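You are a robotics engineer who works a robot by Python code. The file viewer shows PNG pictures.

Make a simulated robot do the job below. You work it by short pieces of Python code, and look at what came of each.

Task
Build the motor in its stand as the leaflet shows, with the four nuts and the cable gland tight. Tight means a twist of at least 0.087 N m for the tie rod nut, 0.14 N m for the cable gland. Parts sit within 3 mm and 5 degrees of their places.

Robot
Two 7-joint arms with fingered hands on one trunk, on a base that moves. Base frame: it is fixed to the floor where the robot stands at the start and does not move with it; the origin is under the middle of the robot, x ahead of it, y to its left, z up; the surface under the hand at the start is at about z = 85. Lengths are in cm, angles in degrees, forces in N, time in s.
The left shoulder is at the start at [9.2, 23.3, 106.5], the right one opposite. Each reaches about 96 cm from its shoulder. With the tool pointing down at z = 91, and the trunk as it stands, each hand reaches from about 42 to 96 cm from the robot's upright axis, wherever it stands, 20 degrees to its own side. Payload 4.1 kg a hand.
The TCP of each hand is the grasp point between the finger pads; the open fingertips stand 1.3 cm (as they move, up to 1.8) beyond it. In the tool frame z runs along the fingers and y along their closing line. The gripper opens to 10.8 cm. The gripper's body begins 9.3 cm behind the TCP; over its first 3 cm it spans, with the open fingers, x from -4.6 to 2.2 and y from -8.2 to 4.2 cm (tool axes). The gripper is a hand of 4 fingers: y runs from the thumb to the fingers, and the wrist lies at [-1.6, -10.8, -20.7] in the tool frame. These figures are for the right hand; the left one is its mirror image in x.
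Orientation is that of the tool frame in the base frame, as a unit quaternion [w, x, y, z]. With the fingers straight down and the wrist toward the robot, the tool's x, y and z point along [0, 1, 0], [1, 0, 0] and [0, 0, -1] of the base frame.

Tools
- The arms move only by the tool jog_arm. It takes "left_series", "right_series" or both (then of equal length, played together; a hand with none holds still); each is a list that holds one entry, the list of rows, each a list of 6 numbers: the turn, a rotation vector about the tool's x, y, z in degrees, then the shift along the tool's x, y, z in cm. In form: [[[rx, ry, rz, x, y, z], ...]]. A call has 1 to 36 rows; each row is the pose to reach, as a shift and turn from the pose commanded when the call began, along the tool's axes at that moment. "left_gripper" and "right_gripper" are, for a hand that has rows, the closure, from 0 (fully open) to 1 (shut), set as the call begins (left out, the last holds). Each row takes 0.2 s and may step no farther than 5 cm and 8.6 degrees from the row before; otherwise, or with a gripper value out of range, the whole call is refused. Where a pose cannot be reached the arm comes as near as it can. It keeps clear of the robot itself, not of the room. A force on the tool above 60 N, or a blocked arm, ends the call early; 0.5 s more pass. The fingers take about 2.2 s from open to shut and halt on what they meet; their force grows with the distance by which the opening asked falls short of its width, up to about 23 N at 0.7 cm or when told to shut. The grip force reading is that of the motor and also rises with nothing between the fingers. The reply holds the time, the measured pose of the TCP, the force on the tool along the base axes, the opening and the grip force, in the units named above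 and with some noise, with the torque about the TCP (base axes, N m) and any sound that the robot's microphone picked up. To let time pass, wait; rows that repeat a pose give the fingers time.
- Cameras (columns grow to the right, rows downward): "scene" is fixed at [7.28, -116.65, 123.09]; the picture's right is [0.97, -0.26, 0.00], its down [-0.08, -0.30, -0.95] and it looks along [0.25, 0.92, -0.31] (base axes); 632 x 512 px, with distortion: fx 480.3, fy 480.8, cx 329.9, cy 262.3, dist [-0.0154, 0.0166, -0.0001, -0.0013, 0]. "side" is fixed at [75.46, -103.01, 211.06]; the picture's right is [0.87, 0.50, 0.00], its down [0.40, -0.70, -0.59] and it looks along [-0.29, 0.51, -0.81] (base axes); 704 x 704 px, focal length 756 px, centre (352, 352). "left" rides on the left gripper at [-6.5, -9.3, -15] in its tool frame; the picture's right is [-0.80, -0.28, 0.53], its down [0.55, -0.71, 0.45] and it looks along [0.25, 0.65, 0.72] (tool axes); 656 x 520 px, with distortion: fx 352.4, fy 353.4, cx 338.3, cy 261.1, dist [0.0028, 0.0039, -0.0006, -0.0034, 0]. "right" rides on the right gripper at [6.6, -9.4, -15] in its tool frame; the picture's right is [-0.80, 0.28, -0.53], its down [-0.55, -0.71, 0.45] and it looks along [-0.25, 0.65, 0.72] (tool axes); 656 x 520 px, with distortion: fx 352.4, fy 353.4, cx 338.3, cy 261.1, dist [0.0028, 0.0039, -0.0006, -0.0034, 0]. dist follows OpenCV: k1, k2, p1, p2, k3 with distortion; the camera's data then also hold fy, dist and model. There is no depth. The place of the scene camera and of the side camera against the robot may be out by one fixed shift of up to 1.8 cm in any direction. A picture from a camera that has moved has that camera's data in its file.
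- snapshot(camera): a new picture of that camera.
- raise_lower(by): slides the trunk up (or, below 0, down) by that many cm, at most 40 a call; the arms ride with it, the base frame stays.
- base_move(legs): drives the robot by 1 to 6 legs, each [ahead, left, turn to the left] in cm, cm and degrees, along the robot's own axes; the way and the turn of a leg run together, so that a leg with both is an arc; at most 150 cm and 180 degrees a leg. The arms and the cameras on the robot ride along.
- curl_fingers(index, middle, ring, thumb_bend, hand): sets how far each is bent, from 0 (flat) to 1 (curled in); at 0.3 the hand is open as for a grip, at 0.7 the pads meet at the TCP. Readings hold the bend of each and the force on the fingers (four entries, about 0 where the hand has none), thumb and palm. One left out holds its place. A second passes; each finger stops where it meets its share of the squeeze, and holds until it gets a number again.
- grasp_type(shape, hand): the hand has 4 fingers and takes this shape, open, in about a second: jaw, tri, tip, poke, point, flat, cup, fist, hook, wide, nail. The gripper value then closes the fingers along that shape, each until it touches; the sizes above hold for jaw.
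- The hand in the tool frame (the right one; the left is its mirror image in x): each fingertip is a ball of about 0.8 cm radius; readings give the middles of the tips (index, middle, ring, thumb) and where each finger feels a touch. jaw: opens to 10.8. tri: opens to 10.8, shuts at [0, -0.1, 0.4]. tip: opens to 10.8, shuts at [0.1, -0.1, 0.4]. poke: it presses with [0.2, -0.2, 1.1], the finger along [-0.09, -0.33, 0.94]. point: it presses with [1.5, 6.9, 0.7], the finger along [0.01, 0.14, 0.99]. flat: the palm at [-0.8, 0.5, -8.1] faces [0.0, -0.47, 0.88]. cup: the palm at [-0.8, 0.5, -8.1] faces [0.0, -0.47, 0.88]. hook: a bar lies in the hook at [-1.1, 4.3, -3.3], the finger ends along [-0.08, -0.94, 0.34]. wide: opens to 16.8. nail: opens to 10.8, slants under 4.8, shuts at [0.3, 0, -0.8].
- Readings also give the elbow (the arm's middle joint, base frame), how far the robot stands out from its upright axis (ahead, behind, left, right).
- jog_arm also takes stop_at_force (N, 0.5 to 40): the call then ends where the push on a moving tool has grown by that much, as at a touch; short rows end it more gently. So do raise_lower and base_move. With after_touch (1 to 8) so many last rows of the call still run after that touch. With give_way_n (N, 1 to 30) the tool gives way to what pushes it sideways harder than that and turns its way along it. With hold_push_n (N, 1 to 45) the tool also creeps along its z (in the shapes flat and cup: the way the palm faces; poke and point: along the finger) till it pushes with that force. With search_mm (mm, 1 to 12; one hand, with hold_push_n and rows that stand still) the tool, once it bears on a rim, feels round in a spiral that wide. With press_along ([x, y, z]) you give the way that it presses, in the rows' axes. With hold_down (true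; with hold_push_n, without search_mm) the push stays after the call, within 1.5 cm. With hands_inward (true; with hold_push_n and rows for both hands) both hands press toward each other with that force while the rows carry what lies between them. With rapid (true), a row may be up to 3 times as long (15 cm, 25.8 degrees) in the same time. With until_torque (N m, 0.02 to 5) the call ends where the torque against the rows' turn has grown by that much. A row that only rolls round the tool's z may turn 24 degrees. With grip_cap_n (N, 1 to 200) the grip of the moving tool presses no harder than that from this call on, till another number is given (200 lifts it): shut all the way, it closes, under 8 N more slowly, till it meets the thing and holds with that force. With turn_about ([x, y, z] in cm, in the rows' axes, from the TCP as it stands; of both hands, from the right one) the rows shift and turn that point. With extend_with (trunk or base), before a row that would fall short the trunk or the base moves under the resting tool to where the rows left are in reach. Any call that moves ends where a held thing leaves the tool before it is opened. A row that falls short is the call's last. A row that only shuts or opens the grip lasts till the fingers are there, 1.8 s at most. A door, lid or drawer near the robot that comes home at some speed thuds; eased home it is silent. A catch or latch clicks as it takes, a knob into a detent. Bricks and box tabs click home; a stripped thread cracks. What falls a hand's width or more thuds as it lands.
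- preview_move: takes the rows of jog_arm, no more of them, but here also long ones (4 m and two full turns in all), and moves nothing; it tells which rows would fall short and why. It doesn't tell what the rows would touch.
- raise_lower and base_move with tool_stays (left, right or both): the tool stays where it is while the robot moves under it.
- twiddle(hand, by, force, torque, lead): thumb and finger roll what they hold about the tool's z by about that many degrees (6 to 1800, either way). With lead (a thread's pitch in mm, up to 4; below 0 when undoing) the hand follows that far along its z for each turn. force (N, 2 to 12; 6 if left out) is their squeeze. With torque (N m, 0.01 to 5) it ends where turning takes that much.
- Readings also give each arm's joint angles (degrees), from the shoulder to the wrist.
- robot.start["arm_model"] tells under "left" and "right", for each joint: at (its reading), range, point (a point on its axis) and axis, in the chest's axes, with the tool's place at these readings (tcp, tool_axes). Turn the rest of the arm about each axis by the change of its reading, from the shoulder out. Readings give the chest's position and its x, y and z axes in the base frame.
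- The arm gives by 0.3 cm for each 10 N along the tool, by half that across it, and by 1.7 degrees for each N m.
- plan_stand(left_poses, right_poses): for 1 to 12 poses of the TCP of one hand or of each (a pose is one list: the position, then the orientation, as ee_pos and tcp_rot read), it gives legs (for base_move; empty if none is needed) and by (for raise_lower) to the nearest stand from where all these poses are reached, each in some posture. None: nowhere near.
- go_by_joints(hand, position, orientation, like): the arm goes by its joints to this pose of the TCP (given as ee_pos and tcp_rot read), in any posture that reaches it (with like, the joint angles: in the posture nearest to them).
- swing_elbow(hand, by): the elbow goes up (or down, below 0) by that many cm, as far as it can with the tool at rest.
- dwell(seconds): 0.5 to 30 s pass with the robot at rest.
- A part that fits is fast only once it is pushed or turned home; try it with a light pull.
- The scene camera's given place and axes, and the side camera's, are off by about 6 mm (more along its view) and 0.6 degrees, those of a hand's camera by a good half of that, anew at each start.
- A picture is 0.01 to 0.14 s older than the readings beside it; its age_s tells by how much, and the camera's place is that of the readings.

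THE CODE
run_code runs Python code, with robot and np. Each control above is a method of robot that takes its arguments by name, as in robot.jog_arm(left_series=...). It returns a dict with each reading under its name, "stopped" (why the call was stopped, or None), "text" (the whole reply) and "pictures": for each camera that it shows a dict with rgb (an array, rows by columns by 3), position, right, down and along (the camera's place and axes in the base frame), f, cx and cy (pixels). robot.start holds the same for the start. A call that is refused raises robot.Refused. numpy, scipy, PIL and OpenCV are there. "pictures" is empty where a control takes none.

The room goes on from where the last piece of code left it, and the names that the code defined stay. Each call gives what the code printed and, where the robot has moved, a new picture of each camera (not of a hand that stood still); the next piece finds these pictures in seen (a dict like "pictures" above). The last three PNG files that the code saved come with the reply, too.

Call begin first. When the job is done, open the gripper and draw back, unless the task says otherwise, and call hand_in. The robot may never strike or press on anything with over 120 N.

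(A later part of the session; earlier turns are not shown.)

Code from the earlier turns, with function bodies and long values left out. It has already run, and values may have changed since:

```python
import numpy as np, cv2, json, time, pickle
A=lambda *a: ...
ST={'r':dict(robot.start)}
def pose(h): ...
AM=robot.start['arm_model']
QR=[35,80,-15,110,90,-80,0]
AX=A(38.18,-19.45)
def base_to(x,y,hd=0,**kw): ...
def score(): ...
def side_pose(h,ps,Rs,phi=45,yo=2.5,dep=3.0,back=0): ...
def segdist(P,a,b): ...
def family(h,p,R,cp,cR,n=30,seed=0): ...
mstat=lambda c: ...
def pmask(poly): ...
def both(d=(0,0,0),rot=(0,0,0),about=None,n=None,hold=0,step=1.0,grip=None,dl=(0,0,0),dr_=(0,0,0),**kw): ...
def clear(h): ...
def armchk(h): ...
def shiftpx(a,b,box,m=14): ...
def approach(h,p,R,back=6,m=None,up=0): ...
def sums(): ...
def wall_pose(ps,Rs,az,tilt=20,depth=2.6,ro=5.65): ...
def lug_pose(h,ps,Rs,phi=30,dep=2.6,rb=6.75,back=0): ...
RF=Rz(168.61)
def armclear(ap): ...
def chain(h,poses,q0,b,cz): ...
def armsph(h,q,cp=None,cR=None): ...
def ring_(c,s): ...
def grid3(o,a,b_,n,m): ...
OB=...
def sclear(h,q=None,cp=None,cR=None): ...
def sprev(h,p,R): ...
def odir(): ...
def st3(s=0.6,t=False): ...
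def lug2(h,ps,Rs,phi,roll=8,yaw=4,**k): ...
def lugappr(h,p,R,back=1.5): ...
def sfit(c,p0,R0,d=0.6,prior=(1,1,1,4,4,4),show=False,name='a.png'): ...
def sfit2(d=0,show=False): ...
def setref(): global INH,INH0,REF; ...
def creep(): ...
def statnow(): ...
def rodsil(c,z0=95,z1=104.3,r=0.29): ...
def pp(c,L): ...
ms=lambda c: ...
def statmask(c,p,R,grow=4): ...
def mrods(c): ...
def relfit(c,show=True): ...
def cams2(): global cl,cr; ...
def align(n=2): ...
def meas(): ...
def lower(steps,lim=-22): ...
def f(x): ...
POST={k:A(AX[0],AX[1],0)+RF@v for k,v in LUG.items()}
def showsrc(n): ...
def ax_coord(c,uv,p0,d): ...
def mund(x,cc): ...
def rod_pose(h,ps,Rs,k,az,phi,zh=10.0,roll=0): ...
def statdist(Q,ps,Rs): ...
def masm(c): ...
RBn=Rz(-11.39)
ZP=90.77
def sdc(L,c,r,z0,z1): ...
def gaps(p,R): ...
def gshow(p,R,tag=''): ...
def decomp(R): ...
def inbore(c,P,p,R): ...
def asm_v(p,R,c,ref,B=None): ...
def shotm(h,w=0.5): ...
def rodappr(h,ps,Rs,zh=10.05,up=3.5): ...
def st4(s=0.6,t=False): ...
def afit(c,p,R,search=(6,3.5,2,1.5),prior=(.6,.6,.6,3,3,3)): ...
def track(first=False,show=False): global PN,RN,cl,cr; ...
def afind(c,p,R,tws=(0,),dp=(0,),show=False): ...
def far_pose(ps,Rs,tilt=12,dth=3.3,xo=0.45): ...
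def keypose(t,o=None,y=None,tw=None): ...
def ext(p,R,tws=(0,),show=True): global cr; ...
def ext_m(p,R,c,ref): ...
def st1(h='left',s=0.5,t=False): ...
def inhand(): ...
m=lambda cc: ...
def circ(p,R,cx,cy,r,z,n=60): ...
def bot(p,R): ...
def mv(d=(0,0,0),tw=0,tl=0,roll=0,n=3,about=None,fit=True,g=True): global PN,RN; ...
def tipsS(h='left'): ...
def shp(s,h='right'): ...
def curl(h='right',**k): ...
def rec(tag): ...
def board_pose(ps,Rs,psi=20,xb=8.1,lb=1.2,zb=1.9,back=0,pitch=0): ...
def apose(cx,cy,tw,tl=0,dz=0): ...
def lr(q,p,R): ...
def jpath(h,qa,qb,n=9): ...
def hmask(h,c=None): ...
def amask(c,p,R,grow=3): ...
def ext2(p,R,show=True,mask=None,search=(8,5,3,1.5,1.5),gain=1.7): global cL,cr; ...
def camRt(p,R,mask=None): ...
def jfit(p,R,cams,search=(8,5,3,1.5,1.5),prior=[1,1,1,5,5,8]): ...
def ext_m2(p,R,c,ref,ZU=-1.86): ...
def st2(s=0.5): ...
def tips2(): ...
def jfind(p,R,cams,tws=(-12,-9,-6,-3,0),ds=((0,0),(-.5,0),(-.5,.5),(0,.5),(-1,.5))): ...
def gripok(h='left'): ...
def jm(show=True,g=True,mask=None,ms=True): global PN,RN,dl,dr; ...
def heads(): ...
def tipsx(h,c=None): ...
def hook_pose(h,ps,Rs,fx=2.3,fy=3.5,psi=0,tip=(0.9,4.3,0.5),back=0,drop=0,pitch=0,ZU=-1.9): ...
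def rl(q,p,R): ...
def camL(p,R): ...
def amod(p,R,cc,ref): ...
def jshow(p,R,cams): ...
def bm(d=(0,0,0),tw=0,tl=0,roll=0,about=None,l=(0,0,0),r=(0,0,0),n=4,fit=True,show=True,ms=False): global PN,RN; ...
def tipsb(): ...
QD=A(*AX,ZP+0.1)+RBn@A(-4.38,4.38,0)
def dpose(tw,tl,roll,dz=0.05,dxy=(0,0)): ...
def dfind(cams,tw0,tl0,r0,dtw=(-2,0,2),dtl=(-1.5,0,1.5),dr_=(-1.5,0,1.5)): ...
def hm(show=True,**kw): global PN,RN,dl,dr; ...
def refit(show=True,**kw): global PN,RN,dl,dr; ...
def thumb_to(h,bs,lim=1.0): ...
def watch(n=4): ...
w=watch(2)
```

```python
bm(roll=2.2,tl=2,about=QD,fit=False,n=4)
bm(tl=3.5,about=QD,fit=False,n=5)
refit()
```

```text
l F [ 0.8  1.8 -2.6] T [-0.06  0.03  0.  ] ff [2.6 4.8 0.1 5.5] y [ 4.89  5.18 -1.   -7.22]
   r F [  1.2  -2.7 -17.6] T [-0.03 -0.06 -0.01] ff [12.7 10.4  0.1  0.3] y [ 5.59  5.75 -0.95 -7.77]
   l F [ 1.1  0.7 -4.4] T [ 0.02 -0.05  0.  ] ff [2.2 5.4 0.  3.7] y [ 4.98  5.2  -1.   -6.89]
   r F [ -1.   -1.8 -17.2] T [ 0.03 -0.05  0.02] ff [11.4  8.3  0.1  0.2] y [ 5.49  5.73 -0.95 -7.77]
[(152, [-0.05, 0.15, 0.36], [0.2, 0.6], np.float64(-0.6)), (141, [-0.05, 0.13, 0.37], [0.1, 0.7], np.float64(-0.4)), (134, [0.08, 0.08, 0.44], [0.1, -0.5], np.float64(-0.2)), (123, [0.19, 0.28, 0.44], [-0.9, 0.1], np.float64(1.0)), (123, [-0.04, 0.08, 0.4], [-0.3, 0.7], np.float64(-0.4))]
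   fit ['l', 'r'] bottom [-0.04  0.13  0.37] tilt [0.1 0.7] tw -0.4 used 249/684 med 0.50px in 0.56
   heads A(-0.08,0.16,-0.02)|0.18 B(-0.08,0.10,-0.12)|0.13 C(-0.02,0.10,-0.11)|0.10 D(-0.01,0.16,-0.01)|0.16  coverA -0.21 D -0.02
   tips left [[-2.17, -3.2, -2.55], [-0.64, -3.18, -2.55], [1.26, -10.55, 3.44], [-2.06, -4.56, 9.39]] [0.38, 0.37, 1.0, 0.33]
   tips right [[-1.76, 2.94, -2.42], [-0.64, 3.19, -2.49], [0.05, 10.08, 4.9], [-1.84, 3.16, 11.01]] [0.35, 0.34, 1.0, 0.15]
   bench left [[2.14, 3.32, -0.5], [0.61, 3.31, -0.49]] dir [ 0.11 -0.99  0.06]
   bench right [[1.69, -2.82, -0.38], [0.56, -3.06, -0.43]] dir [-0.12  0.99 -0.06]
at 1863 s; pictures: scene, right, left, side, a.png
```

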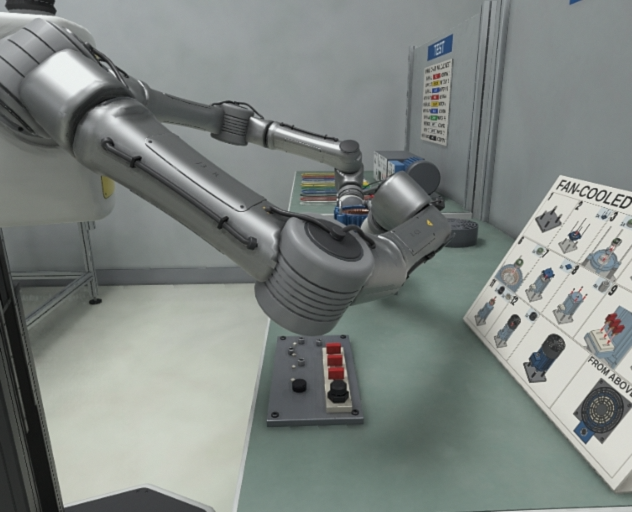

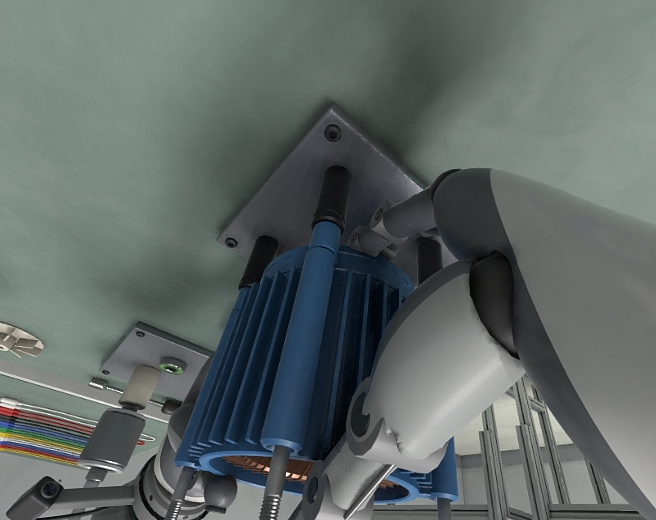

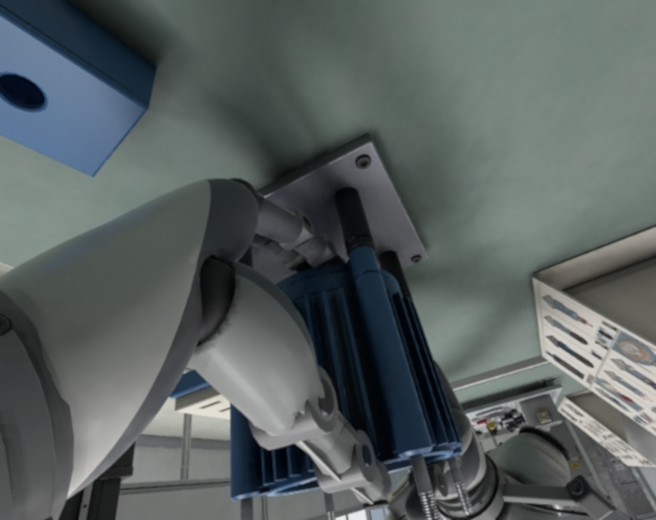

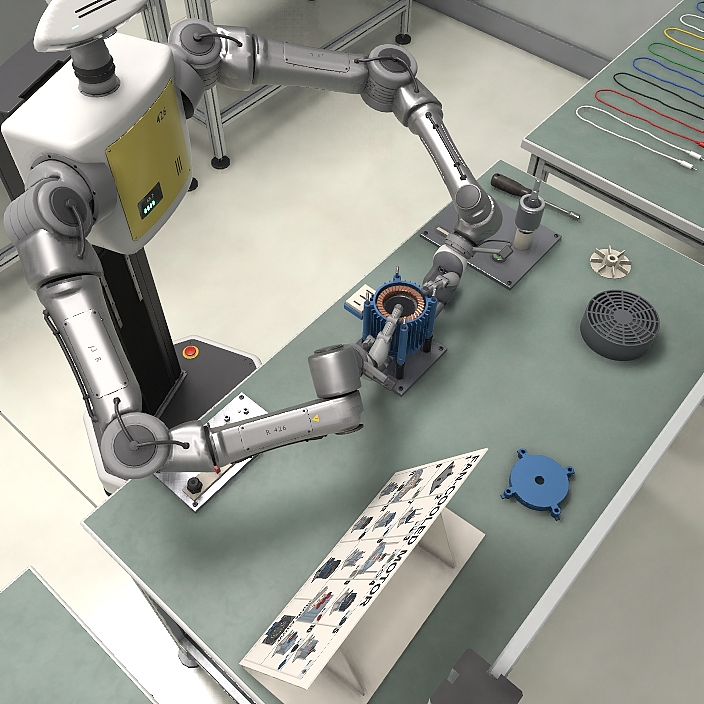

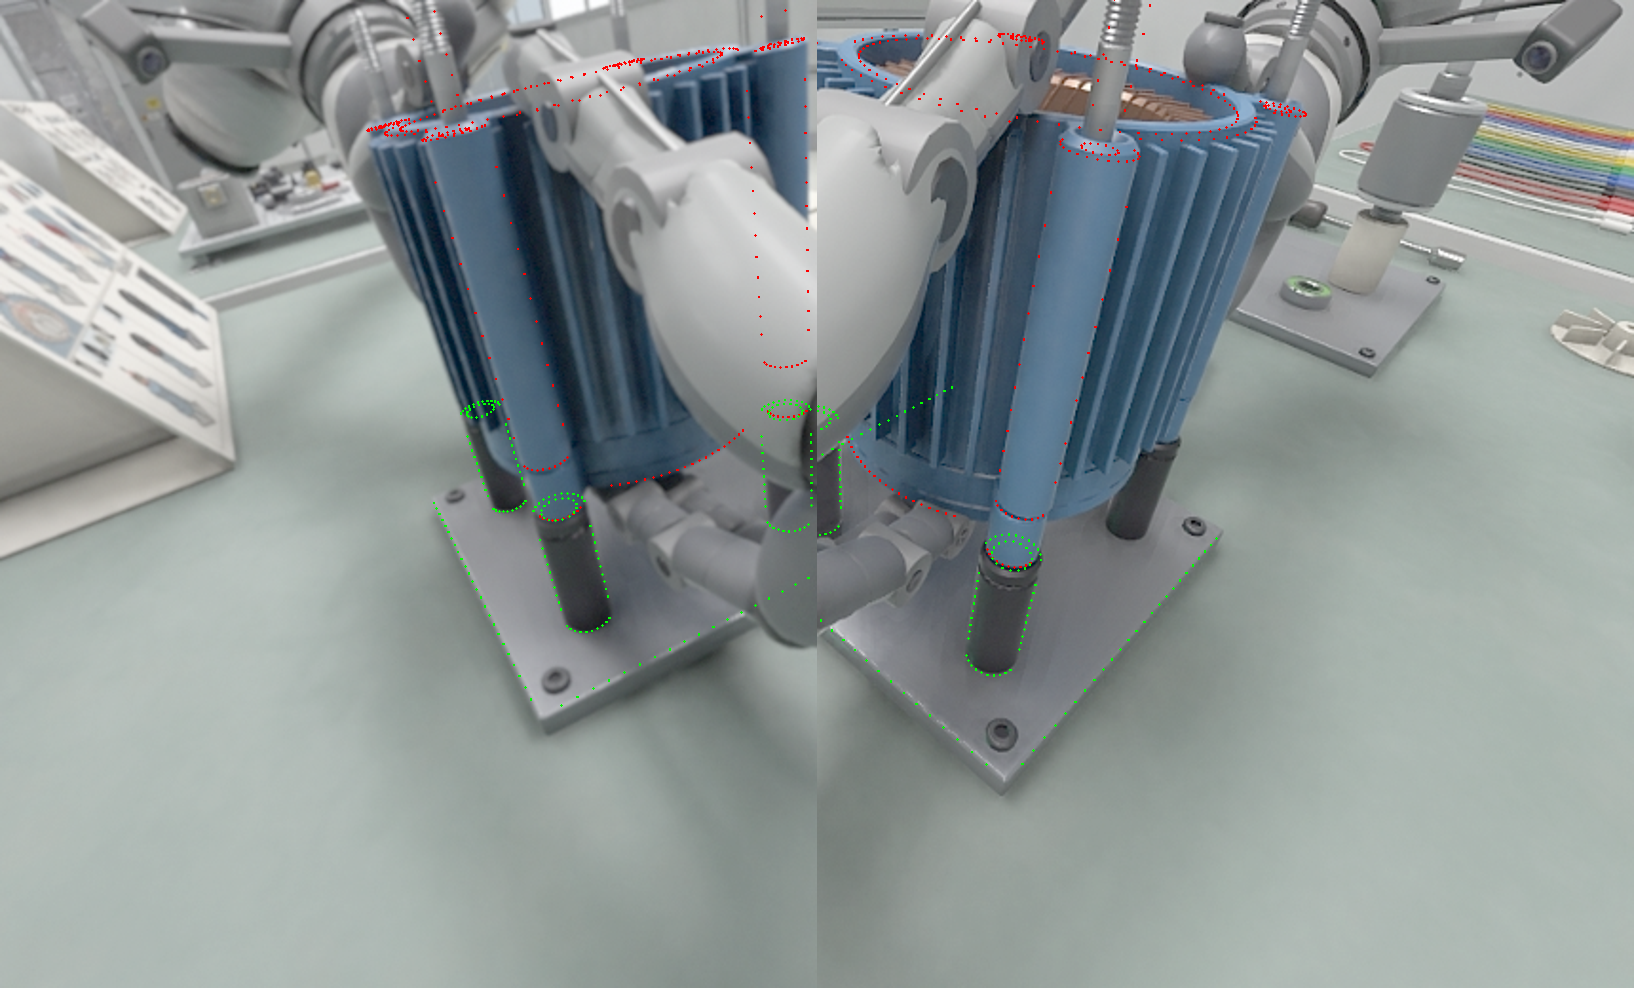

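```python
bm(l=(0,0,-0.1),r=(0,0,-0.3),fit=False,n=3)
curl('left',thumb_bend=0.0); curl('right',thumb_bend=0.0); st2()
for i in range(2):
    bm(l=(0,0,-0.2),r=(0,0,-0.2),fit=False,n=2)
refit()
```

```text
l F [ 1.3  2.  -2.8] T [ 0.   -0.05  0.  ] ff [2.4 4.7 0.  4.3] y [ 4.89  5.06 -1.   -6.92]
   r F [ -0.2  -3.2 -10.9] T [-0.01 -0.03  0.03] ff [11.9  9.5  0.   4.2] y [ 5.29  5.38 -0.95 -7.62]
   l F [ 0.8 -0.6 -2.1] T [-0.04 -0.02 -0.02] ff [0.8 1.  0.  0. ] y [ 5.07  5.24 -1.   -8.37]
   r F [ 0.8 -2.8 -7.8] T [ 0.02 -0.07  0.  ] ff [9.6 2.6 0.1 0. ] y [ 5.41  5.7  -0.95 -8.01]
   l F [-0.1  0.  -0.4] T [ 0.01 -0.02 -0.02] ff [0.2 0.2 0.  0. ] y [ 5.07  5.28 -1.   -8.37]
   r F [ 1.6 -1.8 -4.3] T [-0.07 -0.06  0.03] ff [6.6 0.  0.  2.5] y [ 5.4   5.55 -0.95 -7.93]
   l F [-0.5  0.1  0.2] T [-0.03  0.03  0.  ] ff [0.1 0.  0.1 0. ] y [ 4.92  5.28 -1.   -8.2 ]
   r F [ 0.3 -1.2  2.4] T [-0.02  0.01 -0.02] ff [0.  0.  0.  3.1] y [ 5.4   5.65 -0.95 -8.02]
[(142, [0.02, -0.03, 0.31], [-0.4, 0.4], np.float64(0.2)), (122, [0.1, -0.1, 0.34], [-0.9, -0.3], np.float64(0.3)), (119, [0.1, -0.08, 0.32], [-0.8, -0.6], np.float64(0.1)), (108, [-0.05, 0.08, 0.37], [0.3, 1.7], np.float64(-0.6)), (100, [0.05, 0.02, 0.29], [-0.3, -0.3], np.float64(-0.4))]
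   fit ['l', 'r'] bottom [ 0.01 -0.02  0.3 ] tilt [-0.2  0.3] tw 0.4 used 254/684 med 0.55px in 0.54
   heads A(0.04,-0.05,-0.09)|0.06 B(0.04,0.01,-0.14)|0.04 C(-0.02,0.01,-0.17)|0.02 D(-0.02,-0.05,-0.12)|0.05  coverA -0.14 D -0.17
   tips left [[-2.08, -3.25, -2.74], [-0.49, -3.08, -2.85], [1.27, -10.59, 3.27], [-1.97, -5.33, 10.44]] [0.38, 0.37, 1.0, 0.02]
   tips right [[-1.59, 2.71, -2.78], [-0.46, 3.01, -2.85], [0.26, 9.87, 4.41], [-1.8, 3.14, 10.81]] [0.36, 0.34, 1.0, 0.06]
   bench left [[2.07, 3.24, -0.75], [0.47, 3.07, -0.86]] dir [ 0.11 -0.99  0.05]
   bench right [[1.61, -2.72, -0.78], [0.49, -3.03, -0.84]] dir [-0.12  0.99 -0.05]
at 1873 s; pictures: scene, right, left, side, a.png
```

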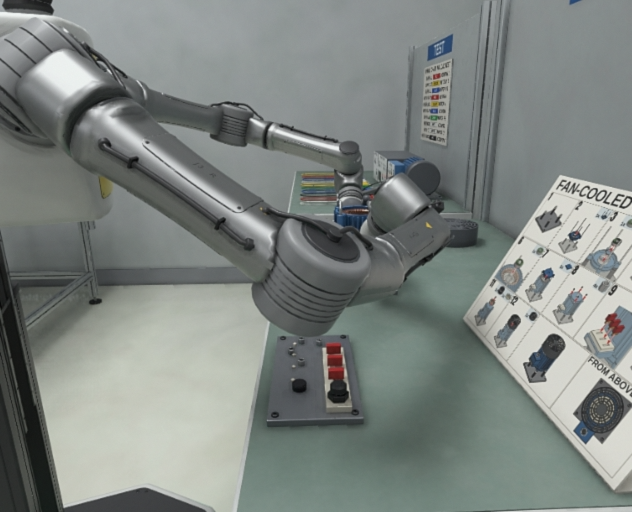

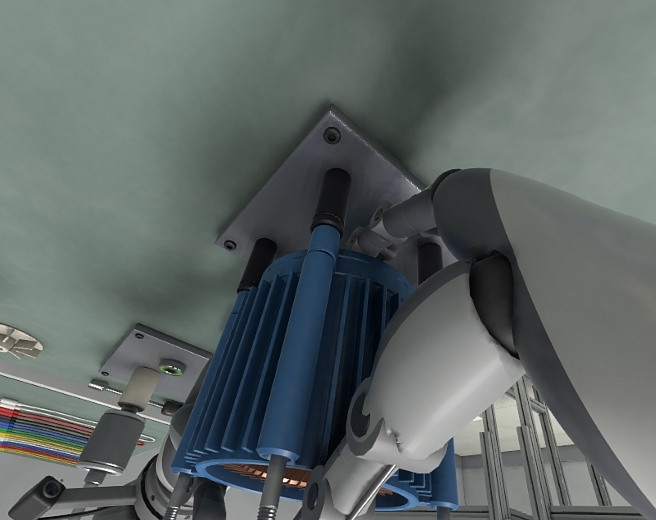

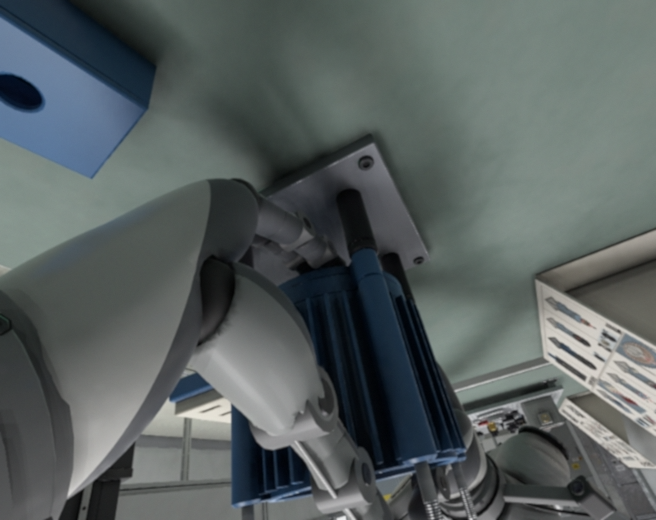

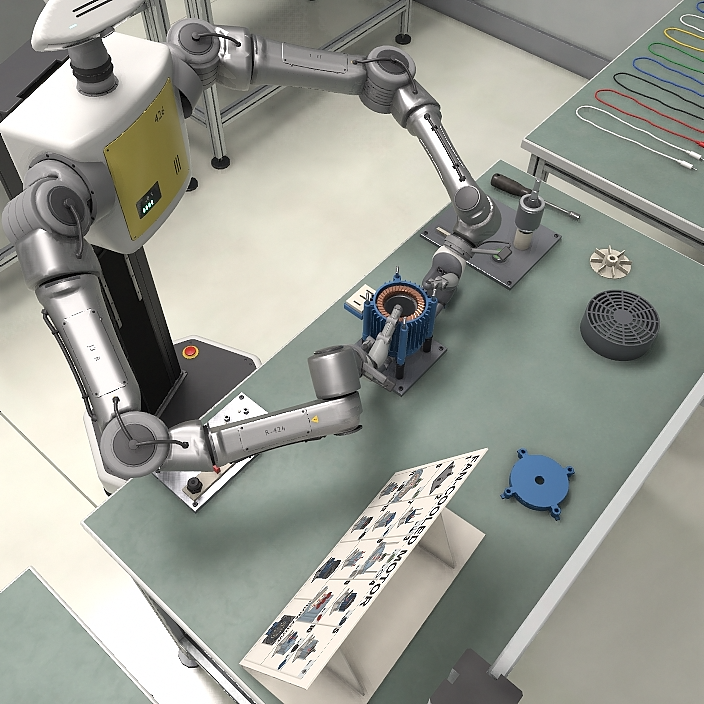

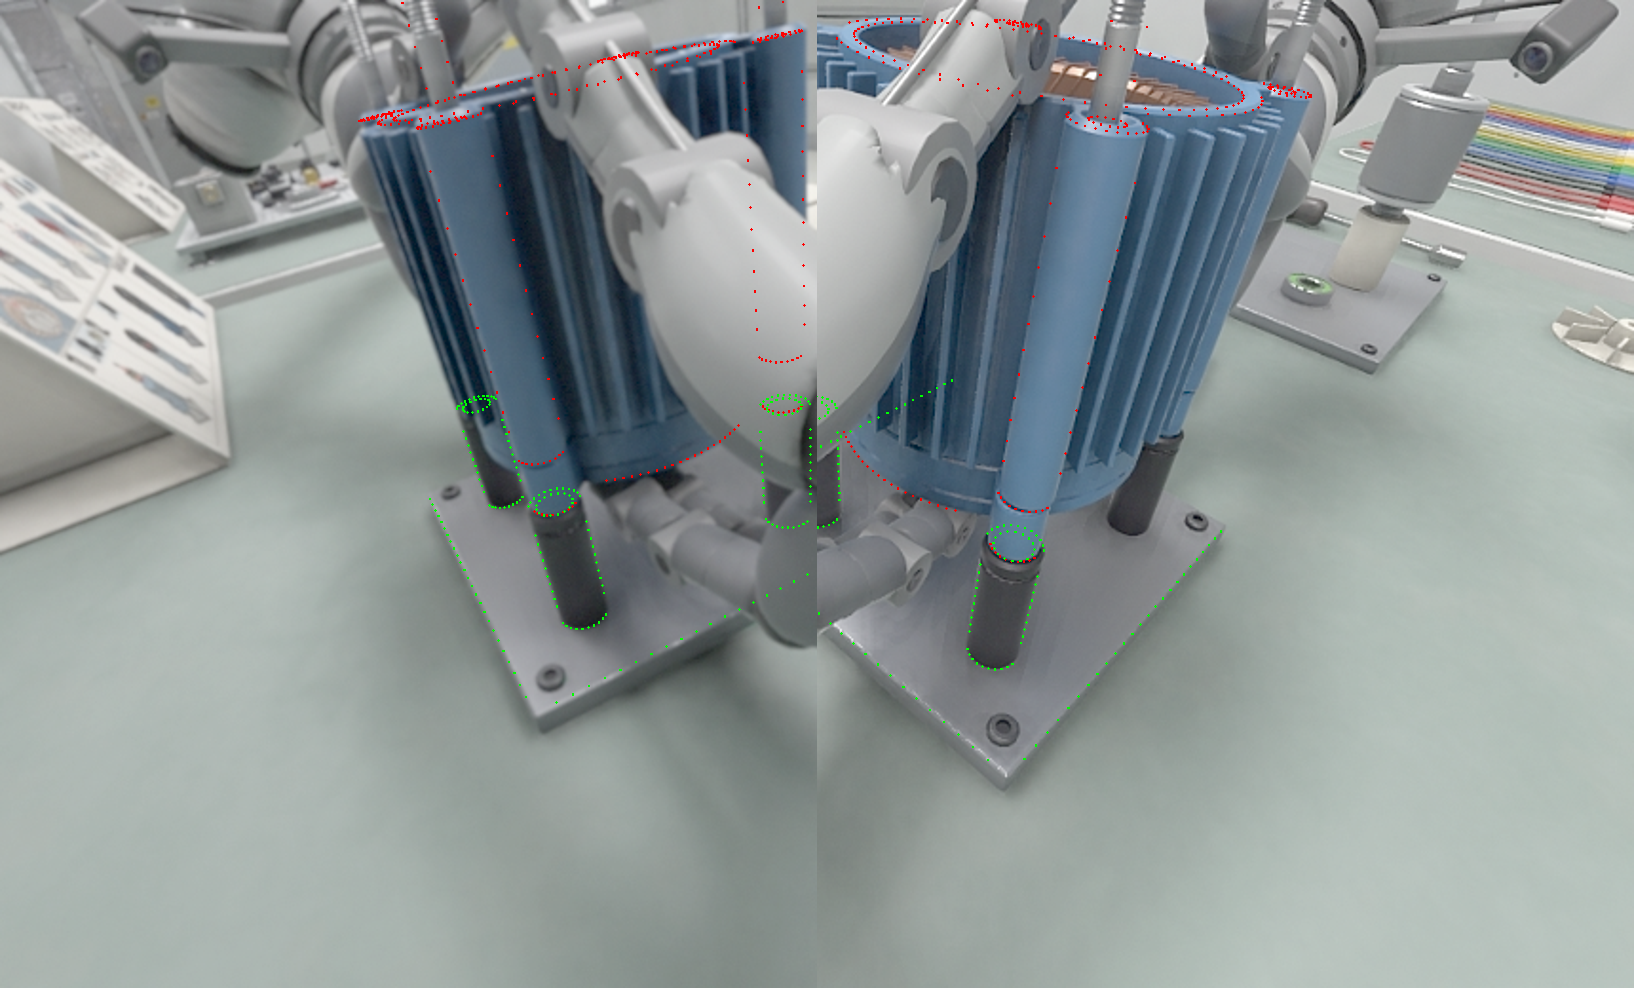

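```python
curl('left',index=0.32,middle=0.32); curl('right',index=0.32,middle=0.32); st2()
for k in range(3):
    both((0,0,0),(0,0,0),n=3,dl=-pose('left')[1][:,2]*1.3,dr_=-pose('right')[1][:,2]*1.3); st2()
    assert not ST['r']['stopped']
for h in ('left','right'):
    p,R=pose(h); print(h,p.round(1),((A(ST['r'][h+'_fingertips'])@R.T+p-A(*AX,ZP))@RBn).round(1).tolist())
```

```text
l F [-0.   0.2 -0.3] T [ 0.01  0.02 -0.02] ff [0.  0.  0.  0.1] y [ 5.97  5.89 -1.   -8.2 ]
   r F [ 0.3 -1.4  1.7] T [ 0.02  0.04 -0.02] ff [0.3 0.  0.  1.6] y [ 6.14  5.92 -0.95 -8.18]
   l F [-0.2  0.   0.1] T [0.   0.   0.01] ff [0.1 0.  0.  0. ] y [ 5.97  5.89 -1.   -8.2 ]
   r F [-0.2 -0.1  0.5] T [-0.02  0.03 -0.02] ff [0.  0.  0.1 0. ] y [ 5.92  5.92 -0.95 -8.28]
   l F [-0.2  0.4  0.1] T [0.   0.   0.01] ff [0.  0.1 0.  0. ] y [ 5.97  5.89 -1.   -8.2 ]
   r F [-0.1 -0.2 -0.2] T [-0.01 -0.05 -0.02] ff [0.  0.  0.1 0. ] y [ 5.96  5.92 -0.95 -8.28]
   l F [ 0.2 -0.2  0. ] T [ 0.01  0.   -0.01] ff [0.  0.  0.  0.1] y [ 5.97  5.89 -1.   -8.2 ]
   r F [-0.  -0.4 -0.1] T [0.01 0.   0.01] ff [0.  0.1 0.  0.1] y [ 5.96  5.92 -0.95 -8.28]
left [ 41.2 -11.7  94.6] [[1.4, 7.5, -2.2], [-0.4, 7.2, -1.8], [-1.7, 14.6, 4.8], [1.6, 9.4, 12.0]]
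right [ 38.8 -26.5  95.8] [[1.9, -6.7, -1.1], [0.1, -6.9, -0.7], [0.2, -13.8, 6.7], [2.3, -7.0, 13.3]]
at 1881 s; pictures: scene, right, left, side
```

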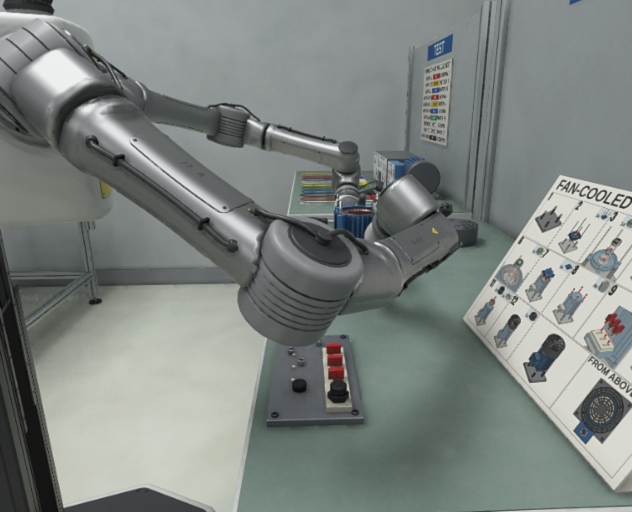

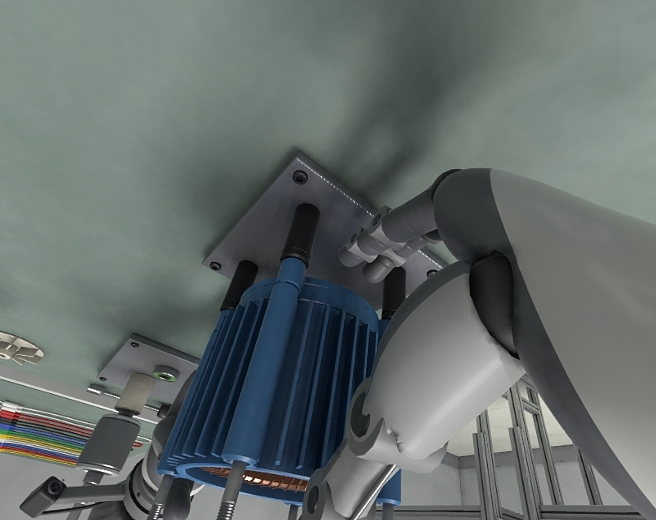

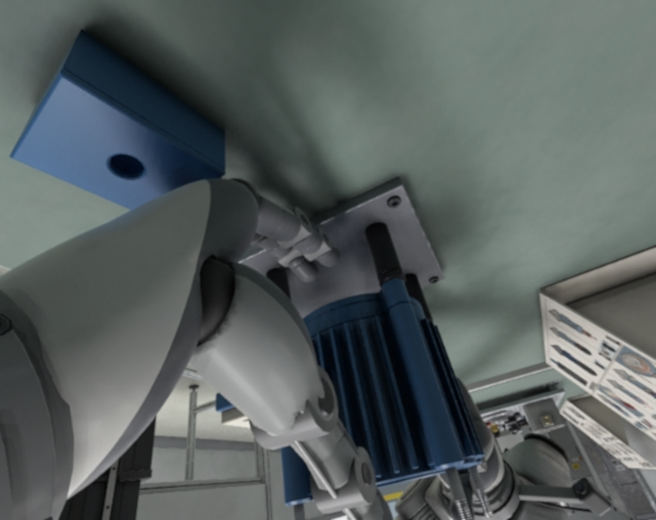

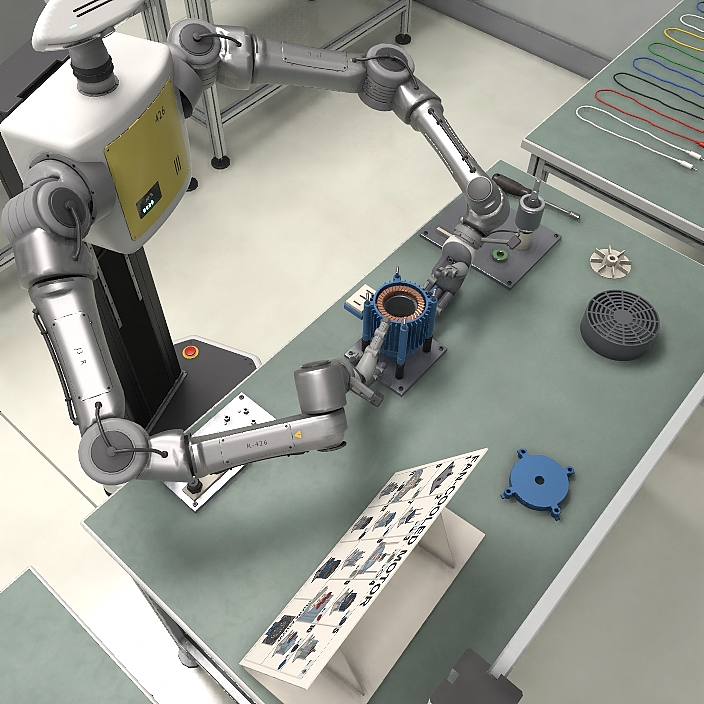

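```python
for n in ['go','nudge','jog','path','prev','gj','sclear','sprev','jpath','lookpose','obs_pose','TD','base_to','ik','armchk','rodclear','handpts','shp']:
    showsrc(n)
print(OB); print(ST['r']['left_joint angles'],ST['r']['right_joint angles'],ST['r']['chest position'])
```

```text
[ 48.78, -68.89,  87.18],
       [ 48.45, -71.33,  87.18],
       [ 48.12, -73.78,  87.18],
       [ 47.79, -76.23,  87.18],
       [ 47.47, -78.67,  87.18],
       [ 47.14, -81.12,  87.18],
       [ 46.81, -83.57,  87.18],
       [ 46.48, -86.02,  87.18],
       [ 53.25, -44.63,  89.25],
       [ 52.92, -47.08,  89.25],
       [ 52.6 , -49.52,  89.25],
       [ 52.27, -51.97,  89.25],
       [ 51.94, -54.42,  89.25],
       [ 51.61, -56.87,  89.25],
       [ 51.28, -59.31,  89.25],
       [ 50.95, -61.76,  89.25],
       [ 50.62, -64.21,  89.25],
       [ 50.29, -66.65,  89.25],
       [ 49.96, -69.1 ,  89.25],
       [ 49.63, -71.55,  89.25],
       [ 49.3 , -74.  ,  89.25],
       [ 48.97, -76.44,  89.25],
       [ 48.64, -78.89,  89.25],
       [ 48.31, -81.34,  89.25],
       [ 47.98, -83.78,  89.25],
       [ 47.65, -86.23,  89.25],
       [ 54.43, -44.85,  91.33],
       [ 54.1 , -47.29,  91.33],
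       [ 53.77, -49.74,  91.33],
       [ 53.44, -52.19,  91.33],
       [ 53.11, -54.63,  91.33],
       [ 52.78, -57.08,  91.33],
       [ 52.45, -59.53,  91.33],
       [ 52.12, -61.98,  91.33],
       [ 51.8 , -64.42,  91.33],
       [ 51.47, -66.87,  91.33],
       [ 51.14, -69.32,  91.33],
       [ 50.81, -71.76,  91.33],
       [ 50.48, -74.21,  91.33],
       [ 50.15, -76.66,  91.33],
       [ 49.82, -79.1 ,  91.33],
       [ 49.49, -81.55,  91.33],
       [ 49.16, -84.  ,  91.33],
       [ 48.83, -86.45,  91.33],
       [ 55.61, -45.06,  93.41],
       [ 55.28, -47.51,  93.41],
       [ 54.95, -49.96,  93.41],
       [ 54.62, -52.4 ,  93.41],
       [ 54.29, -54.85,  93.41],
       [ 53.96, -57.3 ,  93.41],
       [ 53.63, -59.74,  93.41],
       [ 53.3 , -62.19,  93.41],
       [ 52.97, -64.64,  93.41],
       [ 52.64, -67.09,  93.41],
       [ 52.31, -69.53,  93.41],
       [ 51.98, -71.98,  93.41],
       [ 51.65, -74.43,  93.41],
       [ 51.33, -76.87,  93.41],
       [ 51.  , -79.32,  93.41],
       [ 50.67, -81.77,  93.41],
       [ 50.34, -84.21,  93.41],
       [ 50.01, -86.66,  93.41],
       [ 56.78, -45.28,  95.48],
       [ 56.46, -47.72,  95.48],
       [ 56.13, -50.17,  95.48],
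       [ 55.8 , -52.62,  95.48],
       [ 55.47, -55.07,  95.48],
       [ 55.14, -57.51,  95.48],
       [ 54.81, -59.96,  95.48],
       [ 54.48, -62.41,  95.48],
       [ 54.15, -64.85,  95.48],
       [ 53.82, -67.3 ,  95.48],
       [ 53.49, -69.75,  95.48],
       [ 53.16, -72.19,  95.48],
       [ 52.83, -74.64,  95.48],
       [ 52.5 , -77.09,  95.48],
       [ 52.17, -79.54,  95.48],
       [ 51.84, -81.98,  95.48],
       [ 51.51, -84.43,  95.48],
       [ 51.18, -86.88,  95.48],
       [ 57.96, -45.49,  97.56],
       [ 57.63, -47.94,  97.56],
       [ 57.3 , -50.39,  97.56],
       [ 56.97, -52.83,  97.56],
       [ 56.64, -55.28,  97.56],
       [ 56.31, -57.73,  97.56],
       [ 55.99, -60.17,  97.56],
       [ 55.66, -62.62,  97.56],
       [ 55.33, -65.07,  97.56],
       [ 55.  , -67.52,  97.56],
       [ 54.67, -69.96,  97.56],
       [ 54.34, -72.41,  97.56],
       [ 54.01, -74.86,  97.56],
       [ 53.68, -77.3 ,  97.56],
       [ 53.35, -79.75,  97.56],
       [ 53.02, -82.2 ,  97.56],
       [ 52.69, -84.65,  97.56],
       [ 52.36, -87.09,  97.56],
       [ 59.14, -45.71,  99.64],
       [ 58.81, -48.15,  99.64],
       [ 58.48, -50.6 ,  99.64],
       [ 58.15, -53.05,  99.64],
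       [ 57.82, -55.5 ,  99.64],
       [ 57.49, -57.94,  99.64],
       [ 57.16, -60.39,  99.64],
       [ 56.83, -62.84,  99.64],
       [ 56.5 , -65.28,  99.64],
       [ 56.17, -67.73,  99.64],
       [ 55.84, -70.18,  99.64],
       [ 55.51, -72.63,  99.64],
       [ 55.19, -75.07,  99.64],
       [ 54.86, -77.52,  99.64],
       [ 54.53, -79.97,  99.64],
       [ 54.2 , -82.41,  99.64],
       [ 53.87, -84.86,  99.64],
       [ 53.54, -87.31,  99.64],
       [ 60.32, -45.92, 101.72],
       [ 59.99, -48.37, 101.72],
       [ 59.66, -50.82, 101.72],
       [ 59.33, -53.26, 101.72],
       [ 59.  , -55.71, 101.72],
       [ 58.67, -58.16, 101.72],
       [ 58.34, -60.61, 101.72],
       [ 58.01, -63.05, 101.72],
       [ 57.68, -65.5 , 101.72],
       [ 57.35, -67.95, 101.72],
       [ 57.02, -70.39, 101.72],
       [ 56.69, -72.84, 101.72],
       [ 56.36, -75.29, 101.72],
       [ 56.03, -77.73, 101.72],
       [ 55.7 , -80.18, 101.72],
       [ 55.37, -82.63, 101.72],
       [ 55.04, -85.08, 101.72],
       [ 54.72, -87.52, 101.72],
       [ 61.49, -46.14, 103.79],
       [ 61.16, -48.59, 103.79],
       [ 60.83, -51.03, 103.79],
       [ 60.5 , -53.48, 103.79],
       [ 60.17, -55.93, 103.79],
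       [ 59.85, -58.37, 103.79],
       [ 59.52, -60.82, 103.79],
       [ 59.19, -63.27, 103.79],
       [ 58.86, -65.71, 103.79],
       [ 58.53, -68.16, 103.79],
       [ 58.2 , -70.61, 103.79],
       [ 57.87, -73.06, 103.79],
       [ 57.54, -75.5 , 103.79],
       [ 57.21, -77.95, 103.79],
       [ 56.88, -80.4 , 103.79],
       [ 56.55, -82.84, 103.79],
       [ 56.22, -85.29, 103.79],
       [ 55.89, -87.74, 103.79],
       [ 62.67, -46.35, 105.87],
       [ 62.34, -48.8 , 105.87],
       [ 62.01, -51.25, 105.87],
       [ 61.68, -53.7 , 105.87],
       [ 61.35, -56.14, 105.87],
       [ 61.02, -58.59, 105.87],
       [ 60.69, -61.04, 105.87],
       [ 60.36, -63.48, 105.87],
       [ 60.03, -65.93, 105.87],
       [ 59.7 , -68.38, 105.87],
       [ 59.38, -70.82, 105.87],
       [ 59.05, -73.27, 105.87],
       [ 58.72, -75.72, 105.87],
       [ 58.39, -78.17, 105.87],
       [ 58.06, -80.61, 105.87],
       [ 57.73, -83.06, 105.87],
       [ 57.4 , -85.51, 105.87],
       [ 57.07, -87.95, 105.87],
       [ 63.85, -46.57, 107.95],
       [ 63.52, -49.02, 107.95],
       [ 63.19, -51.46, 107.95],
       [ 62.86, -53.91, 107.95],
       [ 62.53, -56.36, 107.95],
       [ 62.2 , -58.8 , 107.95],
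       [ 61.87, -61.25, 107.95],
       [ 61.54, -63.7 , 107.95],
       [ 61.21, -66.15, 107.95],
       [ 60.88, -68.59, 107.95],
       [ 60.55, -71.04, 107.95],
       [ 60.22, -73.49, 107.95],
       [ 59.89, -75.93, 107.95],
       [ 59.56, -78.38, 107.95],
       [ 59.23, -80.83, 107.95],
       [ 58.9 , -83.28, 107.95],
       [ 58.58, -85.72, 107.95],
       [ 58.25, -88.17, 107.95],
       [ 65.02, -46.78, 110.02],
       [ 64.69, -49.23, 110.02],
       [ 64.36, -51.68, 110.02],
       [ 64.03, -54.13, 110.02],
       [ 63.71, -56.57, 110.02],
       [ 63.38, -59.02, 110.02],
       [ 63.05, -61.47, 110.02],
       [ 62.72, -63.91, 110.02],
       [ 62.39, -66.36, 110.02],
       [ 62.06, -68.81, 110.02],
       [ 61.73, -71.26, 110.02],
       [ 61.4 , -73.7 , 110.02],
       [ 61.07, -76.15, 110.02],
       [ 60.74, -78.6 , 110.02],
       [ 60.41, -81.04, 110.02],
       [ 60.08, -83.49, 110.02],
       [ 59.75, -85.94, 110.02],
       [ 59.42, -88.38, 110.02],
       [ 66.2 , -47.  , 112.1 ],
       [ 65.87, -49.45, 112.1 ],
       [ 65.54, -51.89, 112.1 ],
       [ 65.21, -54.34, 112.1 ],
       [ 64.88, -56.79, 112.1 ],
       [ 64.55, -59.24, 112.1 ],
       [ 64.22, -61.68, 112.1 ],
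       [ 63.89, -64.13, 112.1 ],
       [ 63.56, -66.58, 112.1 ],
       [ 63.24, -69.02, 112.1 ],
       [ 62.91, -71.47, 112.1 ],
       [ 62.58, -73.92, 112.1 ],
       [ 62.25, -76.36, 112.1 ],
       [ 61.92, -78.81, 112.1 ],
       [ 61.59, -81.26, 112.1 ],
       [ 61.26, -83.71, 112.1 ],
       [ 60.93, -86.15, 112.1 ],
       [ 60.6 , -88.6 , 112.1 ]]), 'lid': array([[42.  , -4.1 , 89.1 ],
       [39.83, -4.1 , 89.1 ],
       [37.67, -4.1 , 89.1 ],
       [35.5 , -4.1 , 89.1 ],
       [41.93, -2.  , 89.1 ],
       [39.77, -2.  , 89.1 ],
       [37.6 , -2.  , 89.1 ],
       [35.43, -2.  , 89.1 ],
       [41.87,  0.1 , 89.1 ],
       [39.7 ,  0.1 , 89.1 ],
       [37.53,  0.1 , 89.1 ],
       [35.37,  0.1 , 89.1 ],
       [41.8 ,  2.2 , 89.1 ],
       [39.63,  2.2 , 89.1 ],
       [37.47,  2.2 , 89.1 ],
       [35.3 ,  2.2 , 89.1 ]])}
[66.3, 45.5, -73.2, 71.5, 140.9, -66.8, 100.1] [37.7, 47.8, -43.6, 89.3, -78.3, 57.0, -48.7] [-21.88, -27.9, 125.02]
at 1881 s; pictures: none, as the robot has not moved
```

```python
PN,RN=A(*AX,92.8),RF.copy()
th=np.radians(np.arange(0,360,20))
pts=[A(*AX,0)+A(5.7*np.cos(t),5.7*np.sin(t),z) for t in th for z in (91,94,97,99.5,101.5)]
pts+=[POST[k]*A(1,1,0)+A(0,0,z) for k in 'ABCD' for z in (88,91,94,97,100,102,104.6)]
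pts+=[PN+RN@A(x,y,2.9) for x in (7,9,11.3) for y in (-3.3,0,3.3)]
OB['rods']=A(pts)
print(sclear('left'),sclear('right'))
zl=pose('left')[1][:,2]; zr=pose('right')[1][:,2]
both(n=4,dl=A(0,0,4)-zl*1.0,dr_=A(0,0,3)-zr*2); assert not ST['r']['stopped']
print(sclear('left'),sclear('right'))
both(n=6,dl=A(0,0,13)-zl*2,dr_=A(0,0,10)-zr*3+A(-3,0,0)); st2()
for h in ('left','right'): print(h,pose(h)[0].round(1),ST['r'][h+'_joint angles'],sclear(h))
print(ST['r']['chest position'])
```

```text
{'rotor': 6.1, 'rods': 14.8, 'leaf': 48.2, 'lid': 8.7, 'bench': 12.3} {'rotor': 57.8, 'rods': 13.0, 'leaf': 13.3, 'lid': 36.7, 'bench': 11.5}
{'rotor': 7.3, 'rods': 16.3, 'leaf': 50.0, 'lid': 12.7, 'bench': 16.3} {'rotor': 60.1, 'rods': 15.6, 'leaf': 14.6, 'lid': 39.7, 'bench': 12.9}
   l F [-0.   0.4  0. ] T [ 0.04 -0.    0.03] ff [0.  0.  0.  0.1] y [ 5.97  5.89 -1.   -8.2 ]
   r F [ 0.   0.4 -0.2] T [0.02 0.01 0.  ] ff [0. 0. 0. 0.] y [ 5.96  5.92 -0.95 -8.28]
left [ 41.4  -8.7 111.4] [75.7, 55.9, -66.6, 79.2, 144.7, -75.0, 112.5] {'rotor': 14.1, 'rods': 23.2, 'leaf': 55.2, 'lid': 25.8, 'bench': 29.2}
right [ 35.4 -31.5 109. ] [40.8, 61.1, -36.1, 103.8, -71.0, 62.6, -37.6] {'rotor': 65.8, 'rods': 23.0, 'leaf': 21.6, 'lid': 47.4, 'bench': 18.3}
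[-21.8, -27.85, 124.7]
at 1884 s; pictures: scene, right, left, side
```

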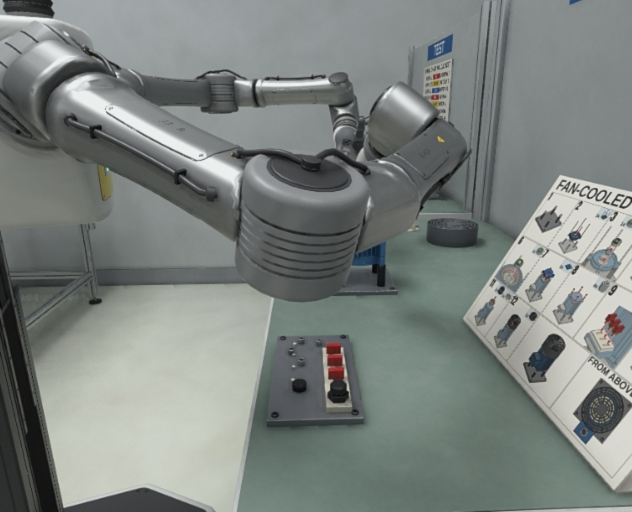

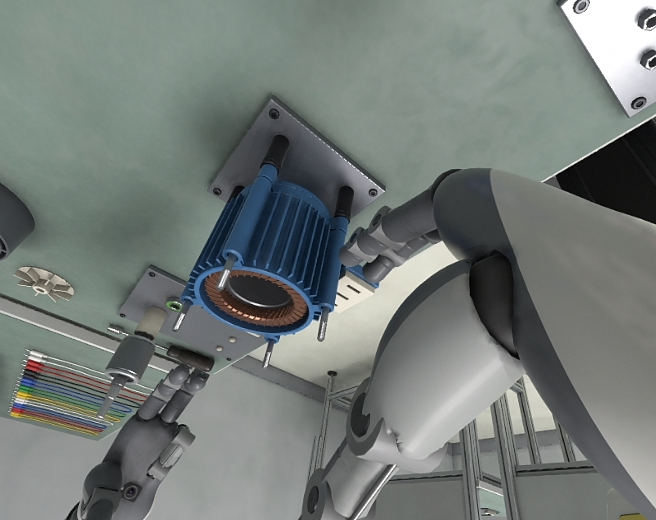

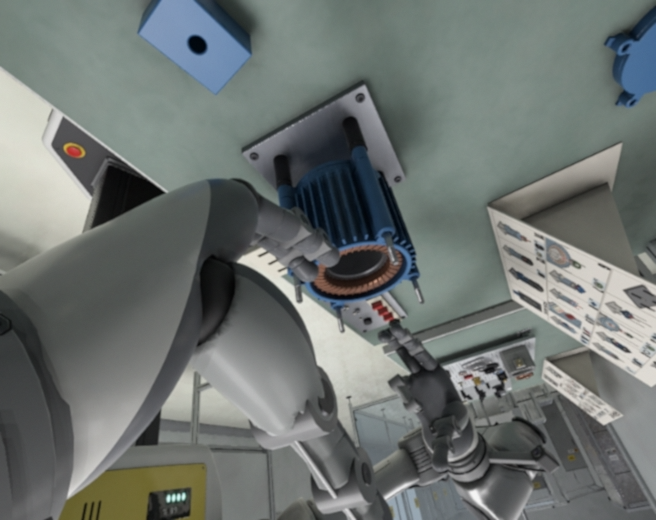

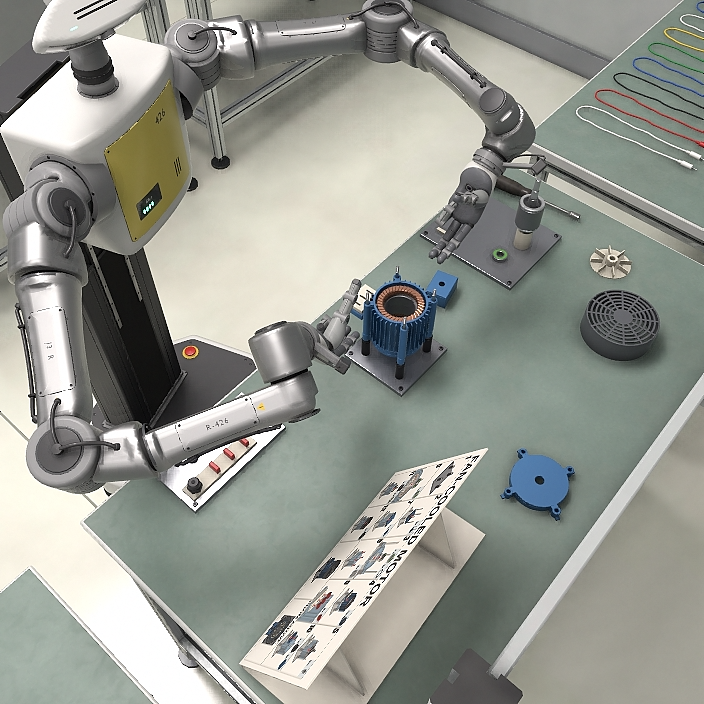

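```python
print([n for n in ('QL','QR') if n in globals()], QR, globals().get('QL'))
print(AM['left']['range'],AM['right']['range'])
base_to(-48,-25,7.9)
shp('tri','left'); shp('tri','right')
for h in ('left','right'): print(h,pose(h)[0].round(1),ST['r'][h+'_joint angles'],sclear(h))
print(ST['r']['chest position'],ST['r']['trunk travel left (down, up)'])
```

```text
['QR'] [35, 80, -15, 110, 90, -80, 0] None
[[-66.0, 170.0], [-23.0, 147.0], [-147.0, 147.0], [2.0, 144.0], [-164.0, 164.0], [-115.0, 115.0], [-172.0, 172.0]] [[-66.0, 170.0], [-23.0, 147.0], [-147.0, 147.0], [2.0, 144.0], [-164.0, 164.0], [-115.0, 115.0], [-172.0, 172.0]]
base [-47.91, -24.88, 8.1] None 
left [ 16.3  -5.8 111.4] [75.7, 55.9, -66.7, 79.2, 144.7, -75.0, 112.5] {'rotor': 30.3, 'rods': 29.5, 'leaf': 68.1, 'lid': 31.3, 'bench': 99}
right [ 10.1 -28.4 108.9] [40.9, 61.1, -36.1, 103.8, -70.9, 62.7, -37.4] {'rotor': 72.6, 'rods': 31.0, 'leaf': 43.5, 'lid': 52.1, 'bench': 26.6}
[-46.98, -25.1, 124.59] [-75.3, 18.7]
at 1889 s; pictures: scene, right, left, side
```

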